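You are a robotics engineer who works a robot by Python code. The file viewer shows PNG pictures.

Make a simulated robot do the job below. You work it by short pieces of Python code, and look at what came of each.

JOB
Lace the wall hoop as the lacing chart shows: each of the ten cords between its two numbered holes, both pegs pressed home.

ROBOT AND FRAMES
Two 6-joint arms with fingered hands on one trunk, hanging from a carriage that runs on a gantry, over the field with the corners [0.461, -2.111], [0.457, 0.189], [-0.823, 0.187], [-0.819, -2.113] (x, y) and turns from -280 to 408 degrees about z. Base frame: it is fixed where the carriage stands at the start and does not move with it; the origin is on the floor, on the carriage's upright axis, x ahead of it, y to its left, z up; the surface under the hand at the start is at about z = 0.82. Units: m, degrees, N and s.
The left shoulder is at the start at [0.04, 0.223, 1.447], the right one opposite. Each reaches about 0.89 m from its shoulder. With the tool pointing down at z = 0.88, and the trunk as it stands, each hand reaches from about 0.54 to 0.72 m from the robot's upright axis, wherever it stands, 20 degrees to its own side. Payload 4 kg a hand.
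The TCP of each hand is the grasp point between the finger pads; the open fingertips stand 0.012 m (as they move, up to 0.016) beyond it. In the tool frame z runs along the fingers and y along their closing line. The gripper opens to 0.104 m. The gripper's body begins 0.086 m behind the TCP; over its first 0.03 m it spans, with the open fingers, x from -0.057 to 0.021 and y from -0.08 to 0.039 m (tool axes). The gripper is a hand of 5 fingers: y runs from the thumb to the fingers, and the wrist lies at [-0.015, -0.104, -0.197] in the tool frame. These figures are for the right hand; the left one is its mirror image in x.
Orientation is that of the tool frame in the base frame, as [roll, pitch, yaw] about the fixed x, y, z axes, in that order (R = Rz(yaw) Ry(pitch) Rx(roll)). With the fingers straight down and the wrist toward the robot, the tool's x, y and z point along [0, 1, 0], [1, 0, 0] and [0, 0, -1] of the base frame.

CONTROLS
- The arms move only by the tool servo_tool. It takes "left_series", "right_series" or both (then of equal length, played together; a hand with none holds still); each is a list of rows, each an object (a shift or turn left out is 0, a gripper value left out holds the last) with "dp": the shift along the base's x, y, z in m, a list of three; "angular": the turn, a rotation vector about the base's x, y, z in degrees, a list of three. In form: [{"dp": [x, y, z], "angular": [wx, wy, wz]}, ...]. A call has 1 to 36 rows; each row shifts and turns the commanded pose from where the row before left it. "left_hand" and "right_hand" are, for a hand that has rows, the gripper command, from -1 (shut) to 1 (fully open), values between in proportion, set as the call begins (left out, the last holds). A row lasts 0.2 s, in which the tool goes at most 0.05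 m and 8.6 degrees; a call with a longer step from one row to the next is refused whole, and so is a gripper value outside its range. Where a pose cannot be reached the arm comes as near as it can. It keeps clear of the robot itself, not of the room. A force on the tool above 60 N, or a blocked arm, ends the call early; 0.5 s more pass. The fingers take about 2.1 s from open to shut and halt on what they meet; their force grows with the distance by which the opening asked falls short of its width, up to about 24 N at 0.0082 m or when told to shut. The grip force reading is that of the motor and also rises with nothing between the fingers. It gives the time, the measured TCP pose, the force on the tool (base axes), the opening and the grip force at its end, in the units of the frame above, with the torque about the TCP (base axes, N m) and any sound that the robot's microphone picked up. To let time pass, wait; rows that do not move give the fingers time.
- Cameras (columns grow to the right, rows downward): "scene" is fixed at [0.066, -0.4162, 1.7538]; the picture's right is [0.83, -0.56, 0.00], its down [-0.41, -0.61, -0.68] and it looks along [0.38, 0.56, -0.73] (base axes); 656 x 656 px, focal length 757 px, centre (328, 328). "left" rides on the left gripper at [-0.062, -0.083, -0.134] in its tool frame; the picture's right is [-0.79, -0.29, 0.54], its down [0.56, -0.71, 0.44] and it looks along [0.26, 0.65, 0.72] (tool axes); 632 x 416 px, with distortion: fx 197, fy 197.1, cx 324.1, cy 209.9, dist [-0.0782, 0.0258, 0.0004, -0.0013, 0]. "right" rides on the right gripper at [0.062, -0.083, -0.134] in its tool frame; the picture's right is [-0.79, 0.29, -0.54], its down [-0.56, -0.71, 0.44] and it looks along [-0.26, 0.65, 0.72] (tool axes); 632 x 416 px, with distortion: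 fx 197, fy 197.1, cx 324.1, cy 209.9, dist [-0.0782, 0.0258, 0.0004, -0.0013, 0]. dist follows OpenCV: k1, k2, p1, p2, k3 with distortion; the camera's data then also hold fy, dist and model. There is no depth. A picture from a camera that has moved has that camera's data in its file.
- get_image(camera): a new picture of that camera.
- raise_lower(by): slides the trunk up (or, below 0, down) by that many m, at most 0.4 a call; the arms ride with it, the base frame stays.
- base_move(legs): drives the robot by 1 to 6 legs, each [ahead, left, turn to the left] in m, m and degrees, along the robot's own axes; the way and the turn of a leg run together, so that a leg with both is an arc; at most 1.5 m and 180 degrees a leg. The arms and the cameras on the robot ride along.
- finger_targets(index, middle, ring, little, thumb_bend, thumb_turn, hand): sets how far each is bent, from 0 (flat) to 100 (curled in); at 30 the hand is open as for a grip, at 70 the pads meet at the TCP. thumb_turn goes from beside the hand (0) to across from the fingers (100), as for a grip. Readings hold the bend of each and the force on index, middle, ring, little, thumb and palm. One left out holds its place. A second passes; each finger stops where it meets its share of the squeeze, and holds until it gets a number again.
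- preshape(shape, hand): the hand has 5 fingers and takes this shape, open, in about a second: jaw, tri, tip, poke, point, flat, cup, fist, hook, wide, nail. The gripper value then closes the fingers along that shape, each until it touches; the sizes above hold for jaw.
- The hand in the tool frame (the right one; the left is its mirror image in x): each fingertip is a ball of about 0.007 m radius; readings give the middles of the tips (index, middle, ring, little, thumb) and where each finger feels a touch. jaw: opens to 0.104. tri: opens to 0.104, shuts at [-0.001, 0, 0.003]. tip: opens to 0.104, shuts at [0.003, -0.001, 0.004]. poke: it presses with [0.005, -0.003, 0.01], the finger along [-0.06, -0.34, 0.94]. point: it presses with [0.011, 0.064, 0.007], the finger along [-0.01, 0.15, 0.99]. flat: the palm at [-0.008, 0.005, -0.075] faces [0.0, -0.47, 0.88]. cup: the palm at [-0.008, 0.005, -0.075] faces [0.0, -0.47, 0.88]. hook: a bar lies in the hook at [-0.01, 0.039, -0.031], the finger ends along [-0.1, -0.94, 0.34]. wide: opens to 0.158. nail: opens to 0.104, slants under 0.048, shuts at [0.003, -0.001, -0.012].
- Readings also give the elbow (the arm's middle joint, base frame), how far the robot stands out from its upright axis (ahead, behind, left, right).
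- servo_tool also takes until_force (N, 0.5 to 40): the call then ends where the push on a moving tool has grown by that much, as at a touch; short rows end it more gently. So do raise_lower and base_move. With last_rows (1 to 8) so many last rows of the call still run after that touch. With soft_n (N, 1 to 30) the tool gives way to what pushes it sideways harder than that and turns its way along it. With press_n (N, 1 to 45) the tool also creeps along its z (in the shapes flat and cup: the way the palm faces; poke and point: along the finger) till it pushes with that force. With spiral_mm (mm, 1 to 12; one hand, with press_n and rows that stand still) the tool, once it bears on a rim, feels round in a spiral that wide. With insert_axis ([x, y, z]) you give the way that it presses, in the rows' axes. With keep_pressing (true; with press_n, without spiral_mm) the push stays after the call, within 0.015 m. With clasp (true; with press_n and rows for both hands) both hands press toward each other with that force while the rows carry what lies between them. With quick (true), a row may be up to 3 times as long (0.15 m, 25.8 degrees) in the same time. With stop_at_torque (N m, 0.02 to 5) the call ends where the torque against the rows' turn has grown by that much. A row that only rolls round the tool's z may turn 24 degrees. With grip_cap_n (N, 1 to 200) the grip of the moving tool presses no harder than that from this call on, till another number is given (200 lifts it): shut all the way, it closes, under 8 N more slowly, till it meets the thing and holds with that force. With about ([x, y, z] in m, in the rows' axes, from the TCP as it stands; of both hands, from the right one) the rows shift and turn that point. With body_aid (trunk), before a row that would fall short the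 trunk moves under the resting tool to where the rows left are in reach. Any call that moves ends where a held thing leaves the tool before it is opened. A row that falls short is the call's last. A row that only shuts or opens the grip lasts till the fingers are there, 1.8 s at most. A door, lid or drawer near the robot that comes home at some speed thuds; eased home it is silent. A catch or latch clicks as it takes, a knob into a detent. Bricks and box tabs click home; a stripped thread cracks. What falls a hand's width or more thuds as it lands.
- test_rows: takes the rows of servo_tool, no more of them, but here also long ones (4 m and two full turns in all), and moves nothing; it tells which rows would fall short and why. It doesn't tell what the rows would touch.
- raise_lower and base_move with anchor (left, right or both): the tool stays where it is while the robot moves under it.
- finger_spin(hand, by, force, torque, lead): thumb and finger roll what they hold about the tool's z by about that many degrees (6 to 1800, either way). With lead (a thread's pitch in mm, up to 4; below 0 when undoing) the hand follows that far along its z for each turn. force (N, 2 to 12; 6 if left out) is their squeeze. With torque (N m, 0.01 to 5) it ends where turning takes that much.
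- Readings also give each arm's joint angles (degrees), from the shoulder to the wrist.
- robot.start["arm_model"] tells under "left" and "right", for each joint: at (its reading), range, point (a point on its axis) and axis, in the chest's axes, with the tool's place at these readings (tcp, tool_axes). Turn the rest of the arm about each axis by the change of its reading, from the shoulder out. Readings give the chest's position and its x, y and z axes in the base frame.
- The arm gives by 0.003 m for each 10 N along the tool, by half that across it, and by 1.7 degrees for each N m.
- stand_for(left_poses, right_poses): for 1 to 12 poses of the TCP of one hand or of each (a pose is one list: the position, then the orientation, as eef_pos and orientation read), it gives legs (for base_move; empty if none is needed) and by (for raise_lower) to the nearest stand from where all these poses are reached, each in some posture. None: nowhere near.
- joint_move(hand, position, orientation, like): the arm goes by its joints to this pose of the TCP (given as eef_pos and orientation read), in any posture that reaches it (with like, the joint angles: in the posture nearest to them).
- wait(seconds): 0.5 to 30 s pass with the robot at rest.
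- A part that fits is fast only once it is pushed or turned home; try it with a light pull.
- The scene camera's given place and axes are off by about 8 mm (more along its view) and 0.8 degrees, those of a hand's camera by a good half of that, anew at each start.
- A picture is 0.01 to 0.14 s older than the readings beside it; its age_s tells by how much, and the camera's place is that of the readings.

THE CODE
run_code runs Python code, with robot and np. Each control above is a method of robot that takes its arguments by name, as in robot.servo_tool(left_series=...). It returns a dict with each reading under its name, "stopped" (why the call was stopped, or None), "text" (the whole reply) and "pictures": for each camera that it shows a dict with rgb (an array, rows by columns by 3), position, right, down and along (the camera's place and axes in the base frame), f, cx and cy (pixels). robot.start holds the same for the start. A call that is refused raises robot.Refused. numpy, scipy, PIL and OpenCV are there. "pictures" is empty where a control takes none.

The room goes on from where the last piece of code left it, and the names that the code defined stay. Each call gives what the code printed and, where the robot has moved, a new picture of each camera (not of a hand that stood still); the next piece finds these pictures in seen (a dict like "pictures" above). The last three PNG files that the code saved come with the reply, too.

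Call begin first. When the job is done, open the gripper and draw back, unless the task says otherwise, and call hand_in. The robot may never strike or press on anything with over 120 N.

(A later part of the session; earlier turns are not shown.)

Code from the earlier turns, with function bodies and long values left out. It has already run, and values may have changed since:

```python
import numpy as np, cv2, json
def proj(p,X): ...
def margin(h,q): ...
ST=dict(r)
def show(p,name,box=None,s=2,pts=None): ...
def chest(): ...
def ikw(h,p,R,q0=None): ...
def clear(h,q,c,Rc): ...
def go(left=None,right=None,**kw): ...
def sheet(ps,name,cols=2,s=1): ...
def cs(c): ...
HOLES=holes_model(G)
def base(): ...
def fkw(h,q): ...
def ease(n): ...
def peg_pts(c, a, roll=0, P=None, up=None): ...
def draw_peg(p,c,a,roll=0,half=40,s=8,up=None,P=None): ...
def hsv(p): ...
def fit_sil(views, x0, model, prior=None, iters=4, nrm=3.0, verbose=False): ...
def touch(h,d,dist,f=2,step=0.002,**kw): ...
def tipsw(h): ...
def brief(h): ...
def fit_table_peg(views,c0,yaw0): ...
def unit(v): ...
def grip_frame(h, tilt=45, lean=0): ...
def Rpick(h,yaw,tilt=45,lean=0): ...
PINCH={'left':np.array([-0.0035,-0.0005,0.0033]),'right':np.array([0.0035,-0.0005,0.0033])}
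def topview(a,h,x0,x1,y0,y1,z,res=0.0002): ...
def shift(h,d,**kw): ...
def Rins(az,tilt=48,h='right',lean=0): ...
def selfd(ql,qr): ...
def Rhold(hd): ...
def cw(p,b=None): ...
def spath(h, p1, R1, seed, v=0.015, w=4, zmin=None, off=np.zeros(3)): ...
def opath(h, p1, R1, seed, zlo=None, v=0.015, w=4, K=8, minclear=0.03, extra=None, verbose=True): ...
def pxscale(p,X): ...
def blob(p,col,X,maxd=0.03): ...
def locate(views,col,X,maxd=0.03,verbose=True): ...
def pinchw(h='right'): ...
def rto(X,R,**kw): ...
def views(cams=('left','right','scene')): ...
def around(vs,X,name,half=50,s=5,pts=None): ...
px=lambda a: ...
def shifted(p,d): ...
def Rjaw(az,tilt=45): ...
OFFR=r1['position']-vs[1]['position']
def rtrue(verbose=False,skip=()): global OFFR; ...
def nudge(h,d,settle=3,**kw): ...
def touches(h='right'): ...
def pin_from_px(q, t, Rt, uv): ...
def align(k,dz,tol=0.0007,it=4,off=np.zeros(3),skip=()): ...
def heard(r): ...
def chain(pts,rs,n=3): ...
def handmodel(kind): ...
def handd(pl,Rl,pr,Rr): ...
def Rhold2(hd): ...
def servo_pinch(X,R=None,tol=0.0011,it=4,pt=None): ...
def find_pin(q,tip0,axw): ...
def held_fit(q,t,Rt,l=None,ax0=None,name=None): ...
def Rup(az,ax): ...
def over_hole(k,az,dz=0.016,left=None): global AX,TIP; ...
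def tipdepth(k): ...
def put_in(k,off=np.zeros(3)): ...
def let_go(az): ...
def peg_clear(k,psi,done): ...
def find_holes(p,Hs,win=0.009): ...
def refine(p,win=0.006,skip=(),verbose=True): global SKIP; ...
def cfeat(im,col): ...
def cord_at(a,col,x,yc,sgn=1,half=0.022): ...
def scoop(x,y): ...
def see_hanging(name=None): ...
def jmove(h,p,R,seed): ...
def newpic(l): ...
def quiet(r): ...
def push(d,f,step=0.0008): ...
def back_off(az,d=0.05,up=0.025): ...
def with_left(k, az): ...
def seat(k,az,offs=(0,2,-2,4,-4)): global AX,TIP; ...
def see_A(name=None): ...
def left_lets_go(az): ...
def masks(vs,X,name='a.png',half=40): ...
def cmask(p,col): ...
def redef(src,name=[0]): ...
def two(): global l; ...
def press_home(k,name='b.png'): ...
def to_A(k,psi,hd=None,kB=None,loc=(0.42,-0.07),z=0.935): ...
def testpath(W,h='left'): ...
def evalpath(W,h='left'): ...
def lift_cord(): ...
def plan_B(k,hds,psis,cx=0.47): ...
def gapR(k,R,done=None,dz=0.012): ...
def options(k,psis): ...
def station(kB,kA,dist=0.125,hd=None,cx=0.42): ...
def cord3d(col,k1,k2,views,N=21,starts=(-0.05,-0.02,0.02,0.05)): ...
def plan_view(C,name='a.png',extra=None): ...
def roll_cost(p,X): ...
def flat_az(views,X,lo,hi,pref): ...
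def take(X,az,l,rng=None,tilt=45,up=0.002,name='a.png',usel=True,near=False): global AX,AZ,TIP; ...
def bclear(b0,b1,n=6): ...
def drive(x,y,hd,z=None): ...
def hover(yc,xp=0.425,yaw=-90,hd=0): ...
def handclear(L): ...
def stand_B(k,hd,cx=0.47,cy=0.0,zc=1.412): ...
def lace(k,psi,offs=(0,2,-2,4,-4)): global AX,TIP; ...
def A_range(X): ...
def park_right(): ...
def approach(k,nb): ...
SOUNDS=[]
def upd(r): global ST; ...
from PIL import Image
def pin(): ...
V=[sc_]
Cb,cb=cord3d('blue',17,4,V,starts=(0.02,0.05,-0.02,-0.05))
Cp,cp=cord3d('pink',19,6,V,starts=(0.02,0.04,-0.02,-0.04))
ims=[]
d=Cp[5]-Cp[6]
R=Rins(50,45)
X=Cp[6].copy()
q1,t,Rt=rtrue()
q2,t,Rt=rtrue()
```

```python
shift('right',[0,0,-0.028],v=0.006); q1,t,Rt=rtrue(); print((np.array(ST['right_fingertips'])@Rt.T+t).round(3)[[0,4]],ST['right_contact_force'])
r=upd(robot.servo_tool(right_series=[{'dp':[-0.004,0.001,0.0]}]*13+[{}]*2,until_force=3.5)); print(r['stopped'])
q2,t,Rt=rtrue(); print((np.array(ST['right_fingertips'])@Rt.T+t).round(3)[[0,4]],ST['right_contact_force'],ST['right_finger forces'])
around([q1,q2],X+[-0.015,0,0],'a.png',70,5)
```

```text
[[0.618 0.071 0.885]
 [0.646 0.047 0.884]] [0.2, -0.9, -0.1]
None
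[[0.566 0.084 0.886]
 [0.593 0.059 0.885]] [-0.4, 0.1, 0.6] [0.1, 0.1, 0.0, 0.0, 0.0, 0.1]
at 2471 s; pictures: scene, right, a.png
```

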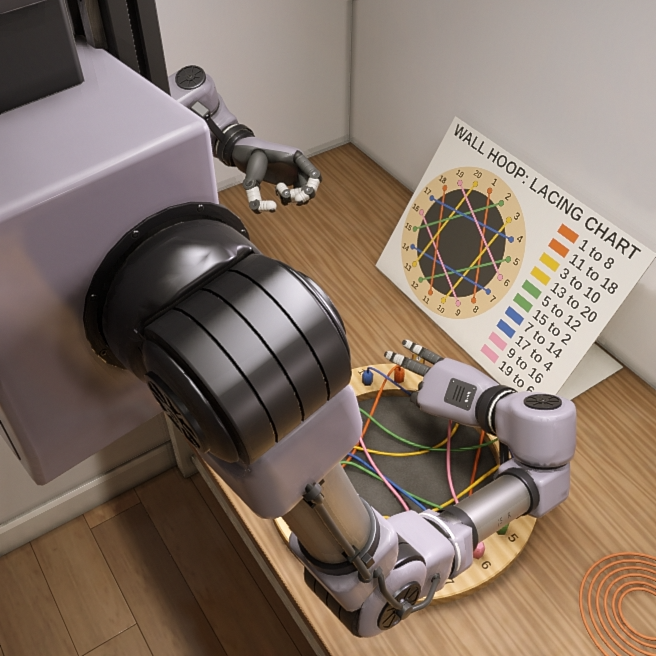

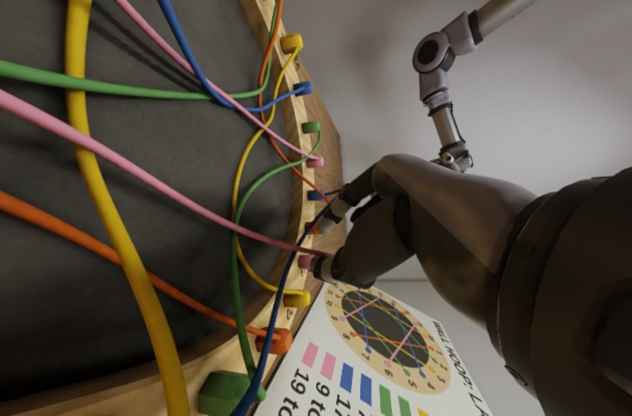

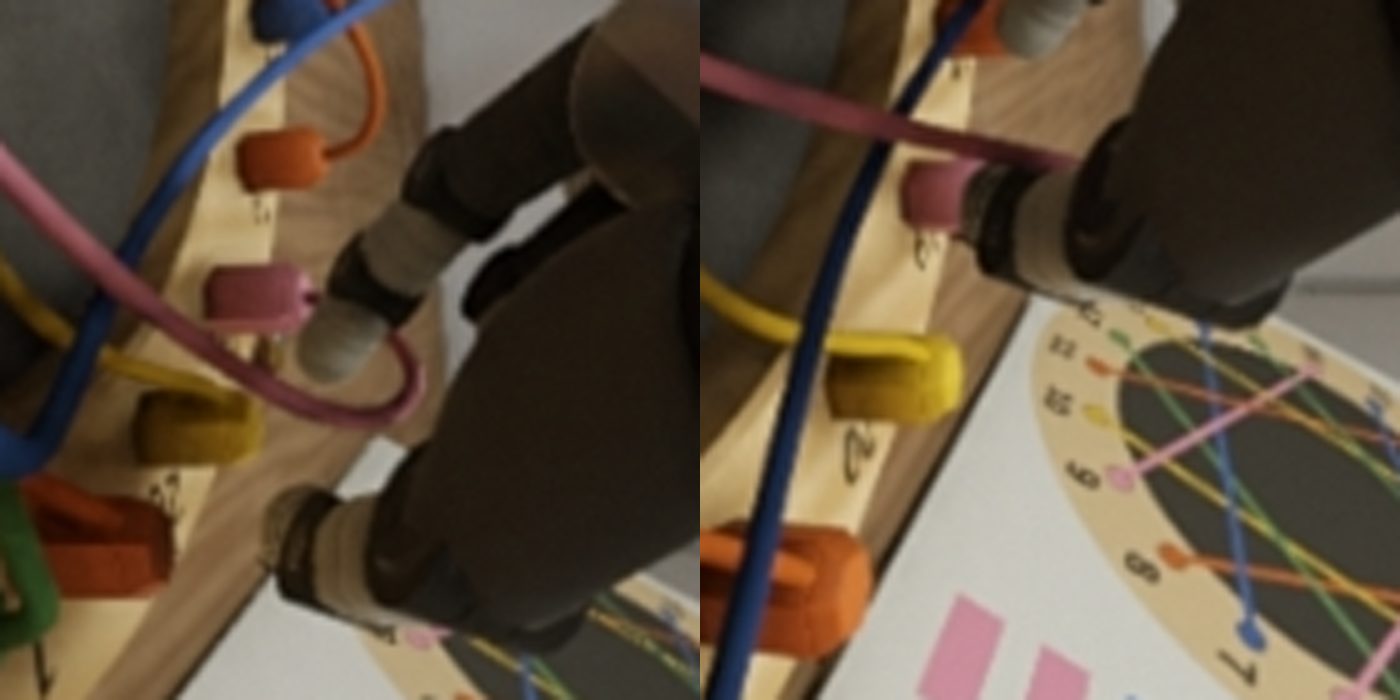

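```python
r=upd(robot.servo_tool(right_series=[{'dp':[-0.004,0.0,0.0004]}]*4+[{}]*4,until_force=3.5)); print(r['stopped'])
q1,t,Rt=rtrue()
quiet(robot.finger_targets(thumb_bend=58,hand='right'))
shift('right',[0.006,-0.005,0.004],v=0.003); q2,t,Rt=rtrue()
shift('right',[0.0,0.0,0.035],v=0.005); q3,t,Rt=rtrue(); print(ST['right_contact_force'],ST['right_finger forces'])
shift('right',[0.0,0.0,0.04],v=0.01); q4,t,Rt=rtrue()
around([q1,q2,q3,q4],X+[-0.04,0,0],'a.png',70,3.5)
```

```text
None
[-0.8, 1.0, -0.3] [0.0, 0.0, 0.0, 0.1, 0.0, 0.0]
at 2480 s; pictures: scene, right, a.png
```

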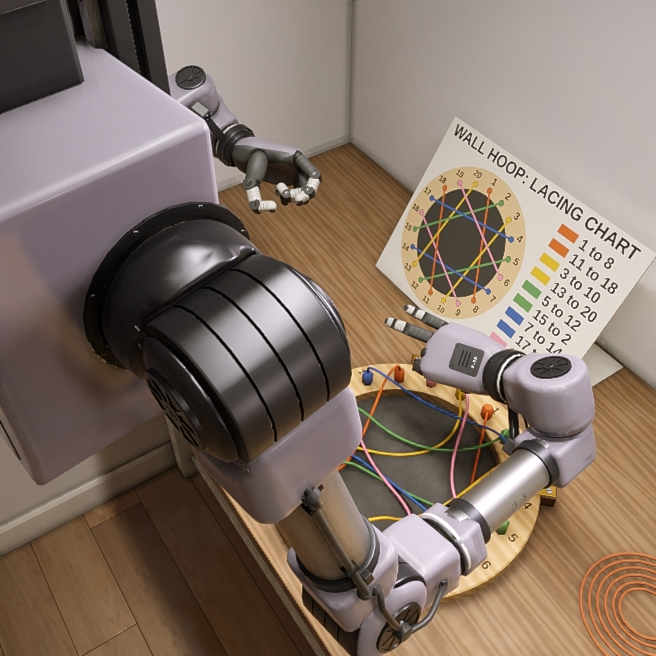

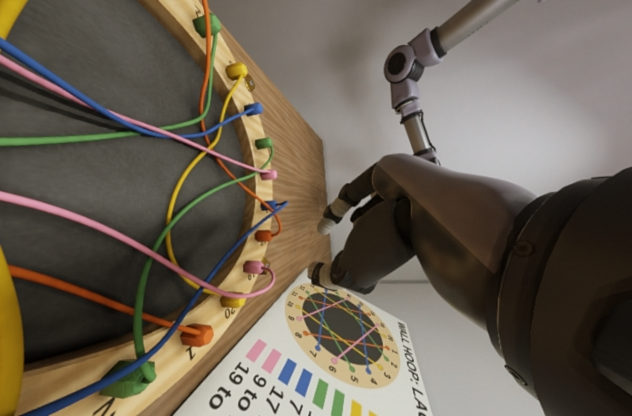

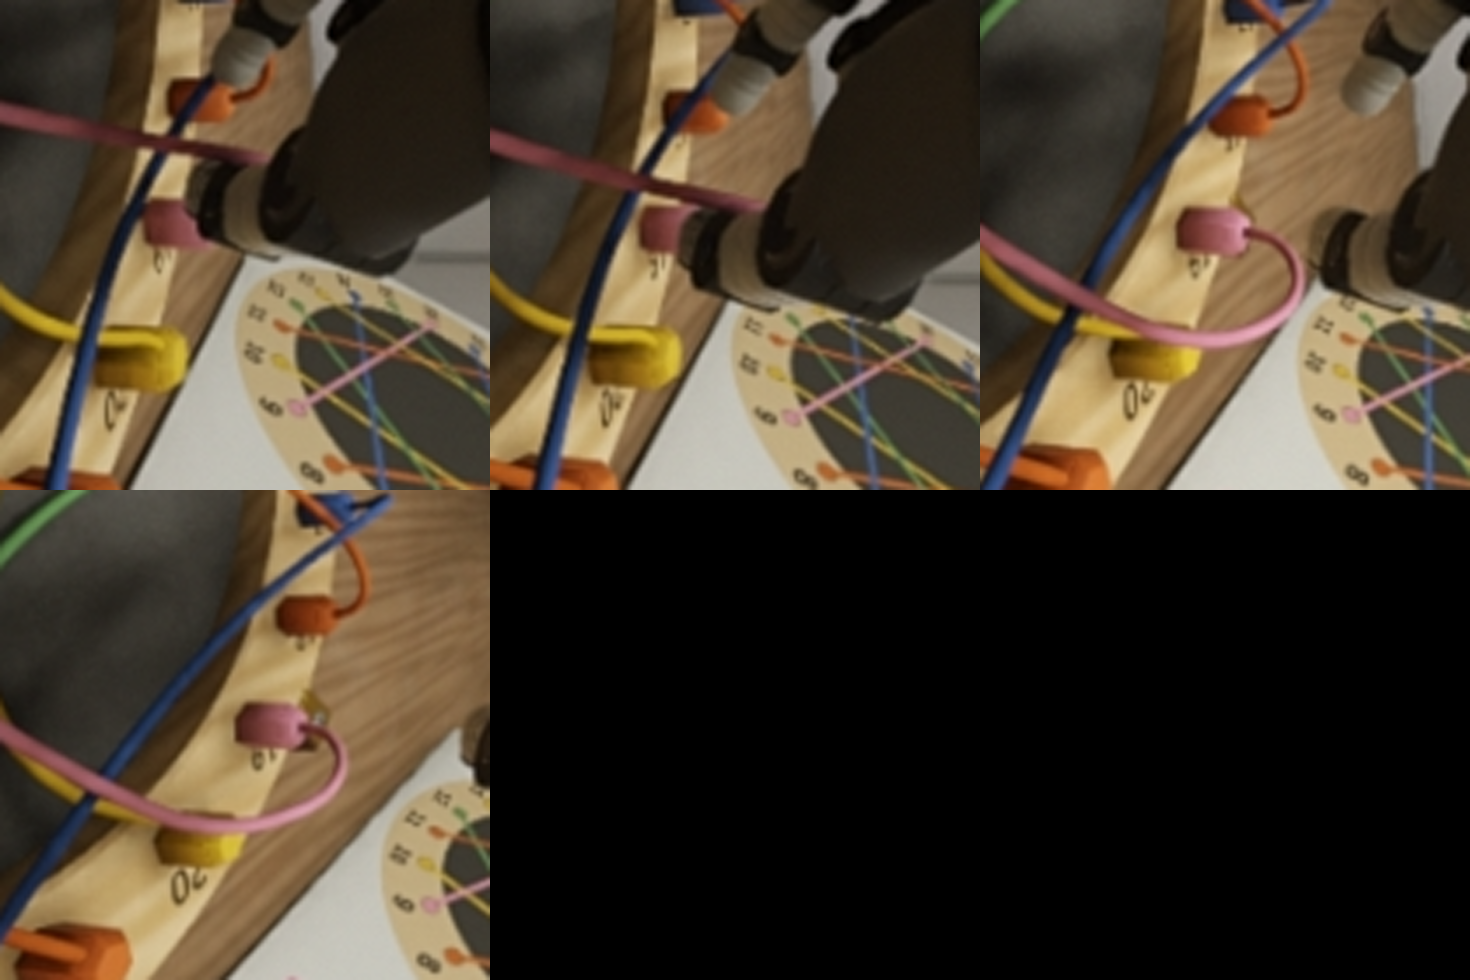

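```python
V2=[q4]
b=base(); go(right=(cw([0.44,-0.11,1.0]),Rins(b[2]+10,45)),v=0.02); q,t,Rt=rtrue(); V2.append(q)
park_right(); q,t,Rt=rtrue(); V2.append(q)
print(drive(-0.22,0.10,0))
ps=[cs('scene') for i in range(6)]
sc2=dict(ps[0]); sc2['rgb']=np.mean([p['rgb'] for p in ps],0).astype(np.uint8); V2.append(sc2)
Cp2,cp=cord3d('pink',19,6,V2,starts=(0.02,0.04,-0.02,-0.04)); Cb2,cb=cord3d('blue',17,4,V2,starts=(0.02,0.05,-0.02,-0.05)); print(cp,cb)
plan_view([(Cb2,(0,0,255)),(Cp2,(255,100,180))],'a.png')
show(sc2,'c.png',(245,340,565,625),4)
```

```text
OFF right [-0.0012  0.0008  0.0032] [-0.4 -0.1 -0.1] []
  drive clearance (0.13970407814127256, 'wally', 10, 'left') turn first
[-0.2329  0.0961 -0.      1.4149]
44.525313840116624 23.97967878653322
at 2487 s; pictures: scene, right, left, a.png, c.png
```

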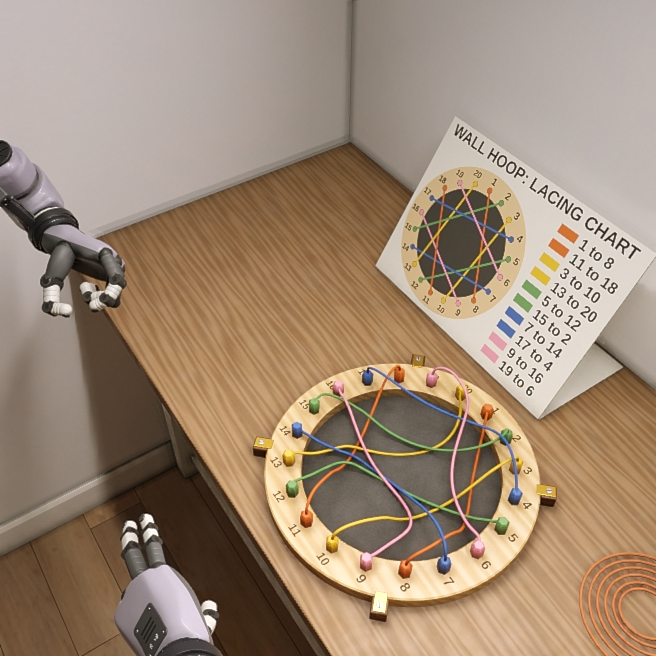

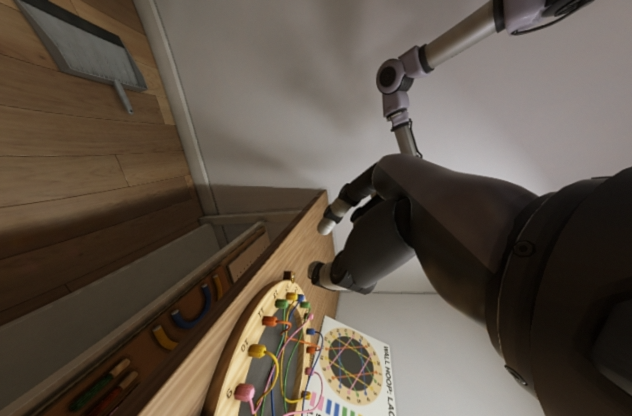

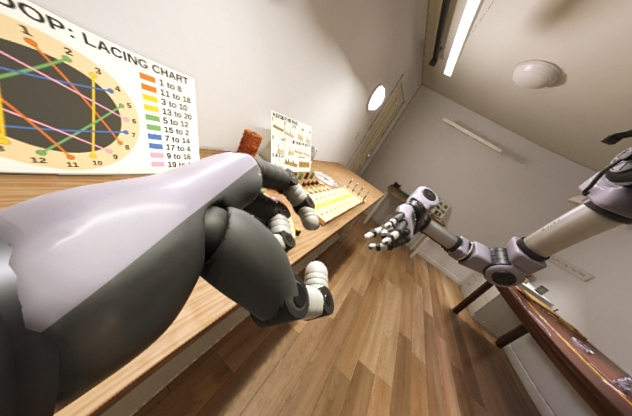

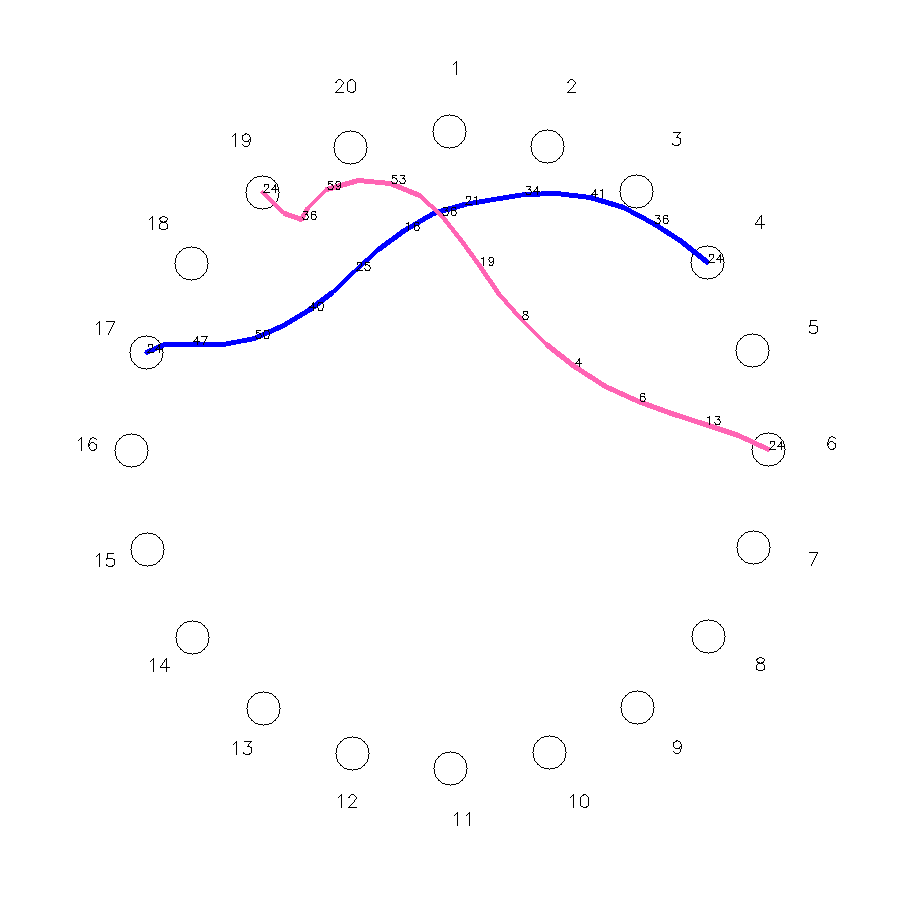

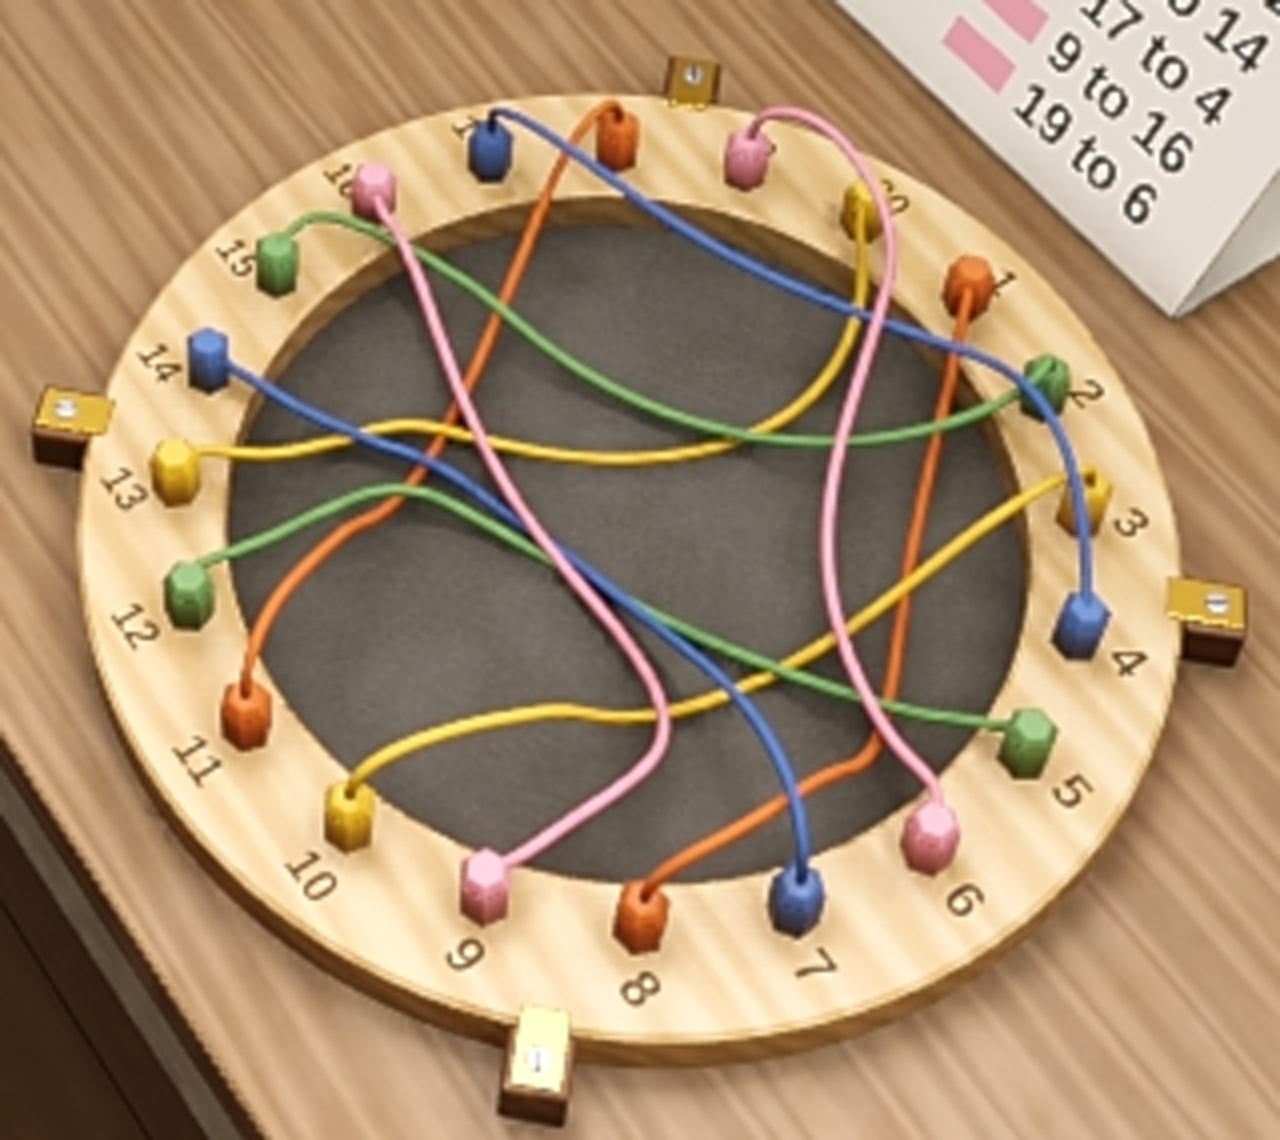

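```python
quiet(robot.preshape(shape='jaw',hand='right')); quiet(robot.preshape(shape='jaw',hand='left'))
r=upd(robot.servo_tool(left_series=[{}]*4,right_series=[{}]*4,left_hand=1,right_hand=1))
r=upd(robot.wait(seconds=8)); print(ST['left_grip_width'],ST['right_grip_width'],ST['left_eef_pos'],ST['right_eef_pos'],heard(r))
ps=[cs('scene') for i in range(6)]
sc3=dict(ps[0]); sc3['rgb']=np.mean([p['rgb'] for p in ps],0).astype(np.uint8)
ims=[]
for k in range(1,21):
    im=draw_peg(sc3,HOLES[k-1]+[0,0,0.0115],[0,0,-1],half=15,s=8).copy(); cv2.putText(im,str(k),(5,25),0,0.9,(0,0,255),2); ims.append(im)
sheet(ims,'a.png',5)
s0=robot.start['pictures']['scene']['rgb']
df=np.clip(np.abs(s0.astype(int)-sc3['rgb'].astype(int))*3,0,255).astype(np.uint8)
Image.fromarray(np.hstack([s0,sc3['rgb'],df])).save('b.png')
print(len([s for s in SOUNDS if 'snap' in str(s)]), [s for s in SOUNDS if 'snap' not in str(s)])
```

```text
0.1033 0.0982 [0.1677, 0.2913, 1.0966] [0.1274, -0.0483, 0.997] []
5 []
at 2498 s; pictures: scene, right, left, a.png, b.png
```

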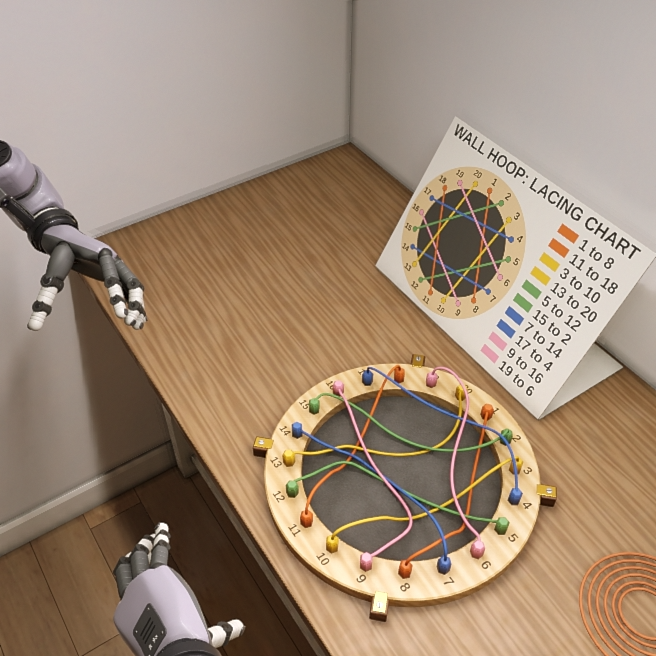

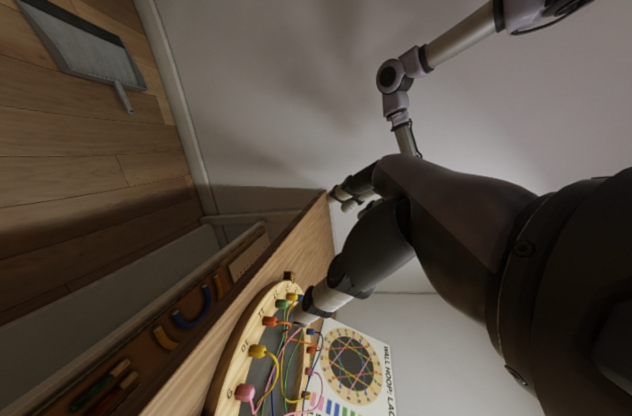

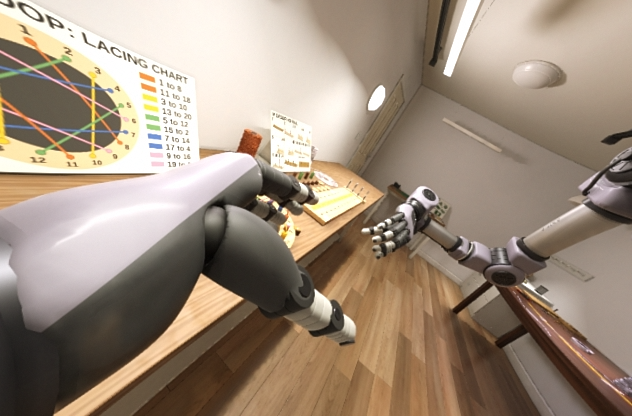

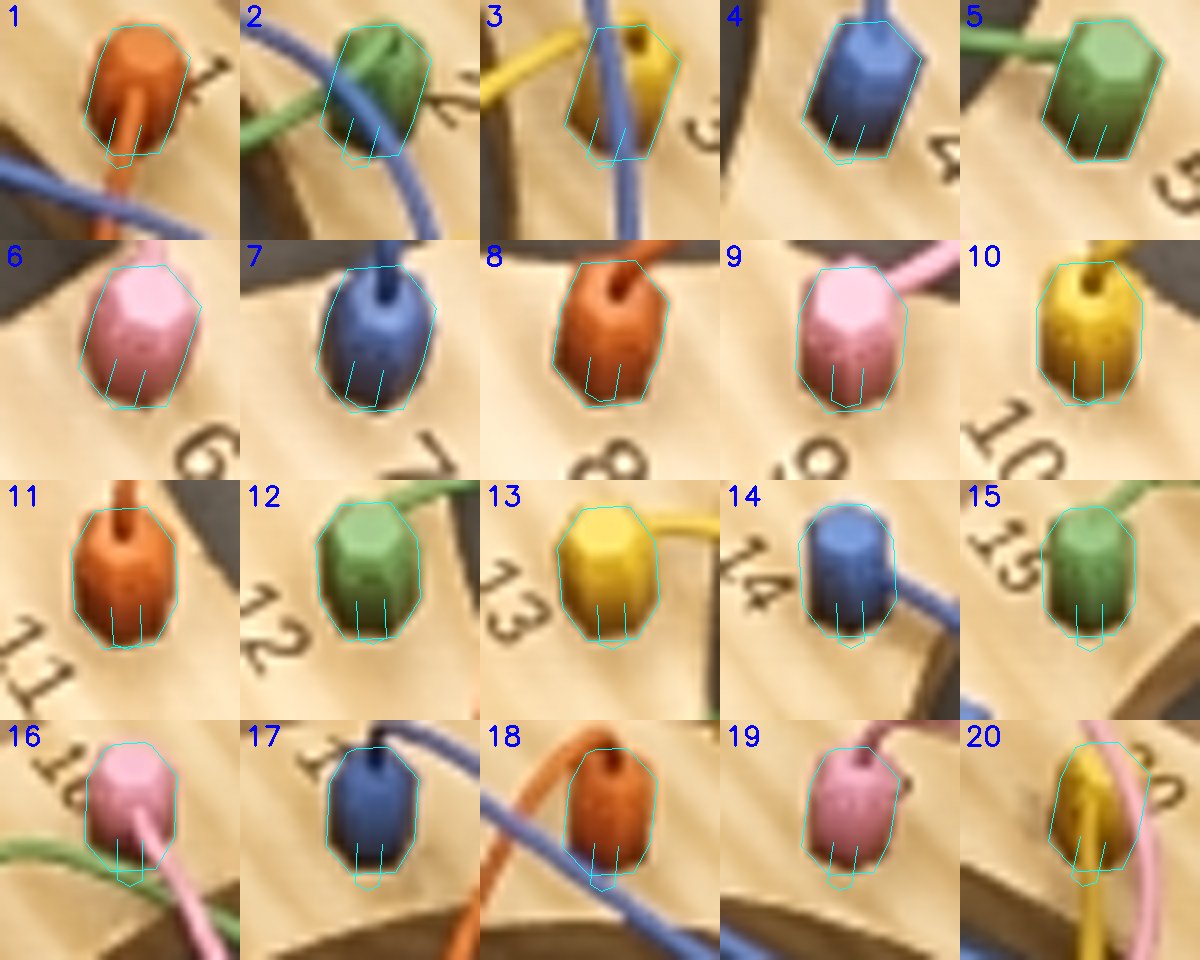

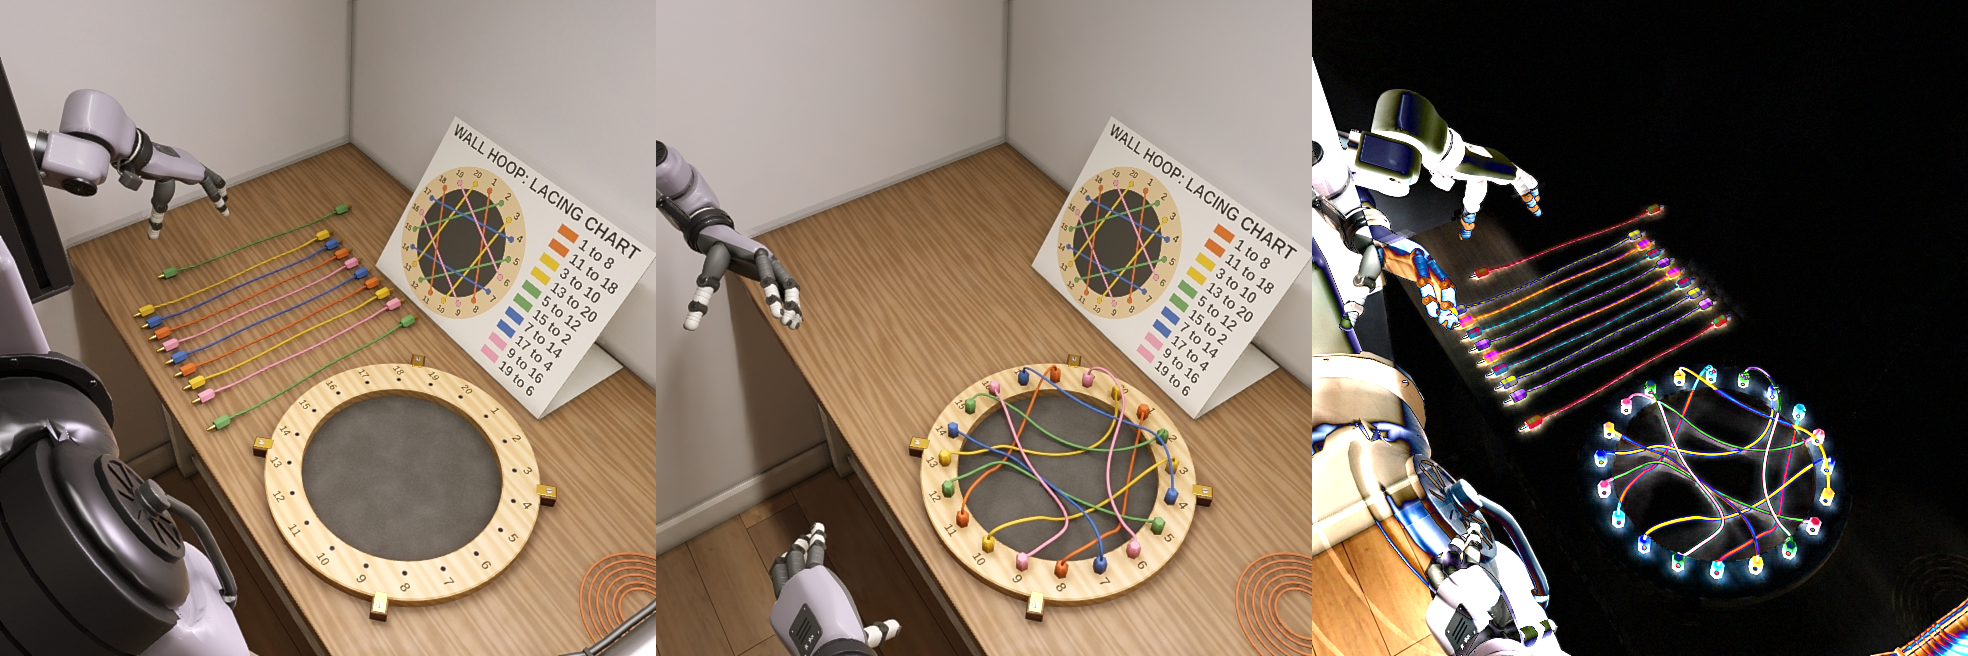

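Request:
hand_in()

```text
Handed in.
```

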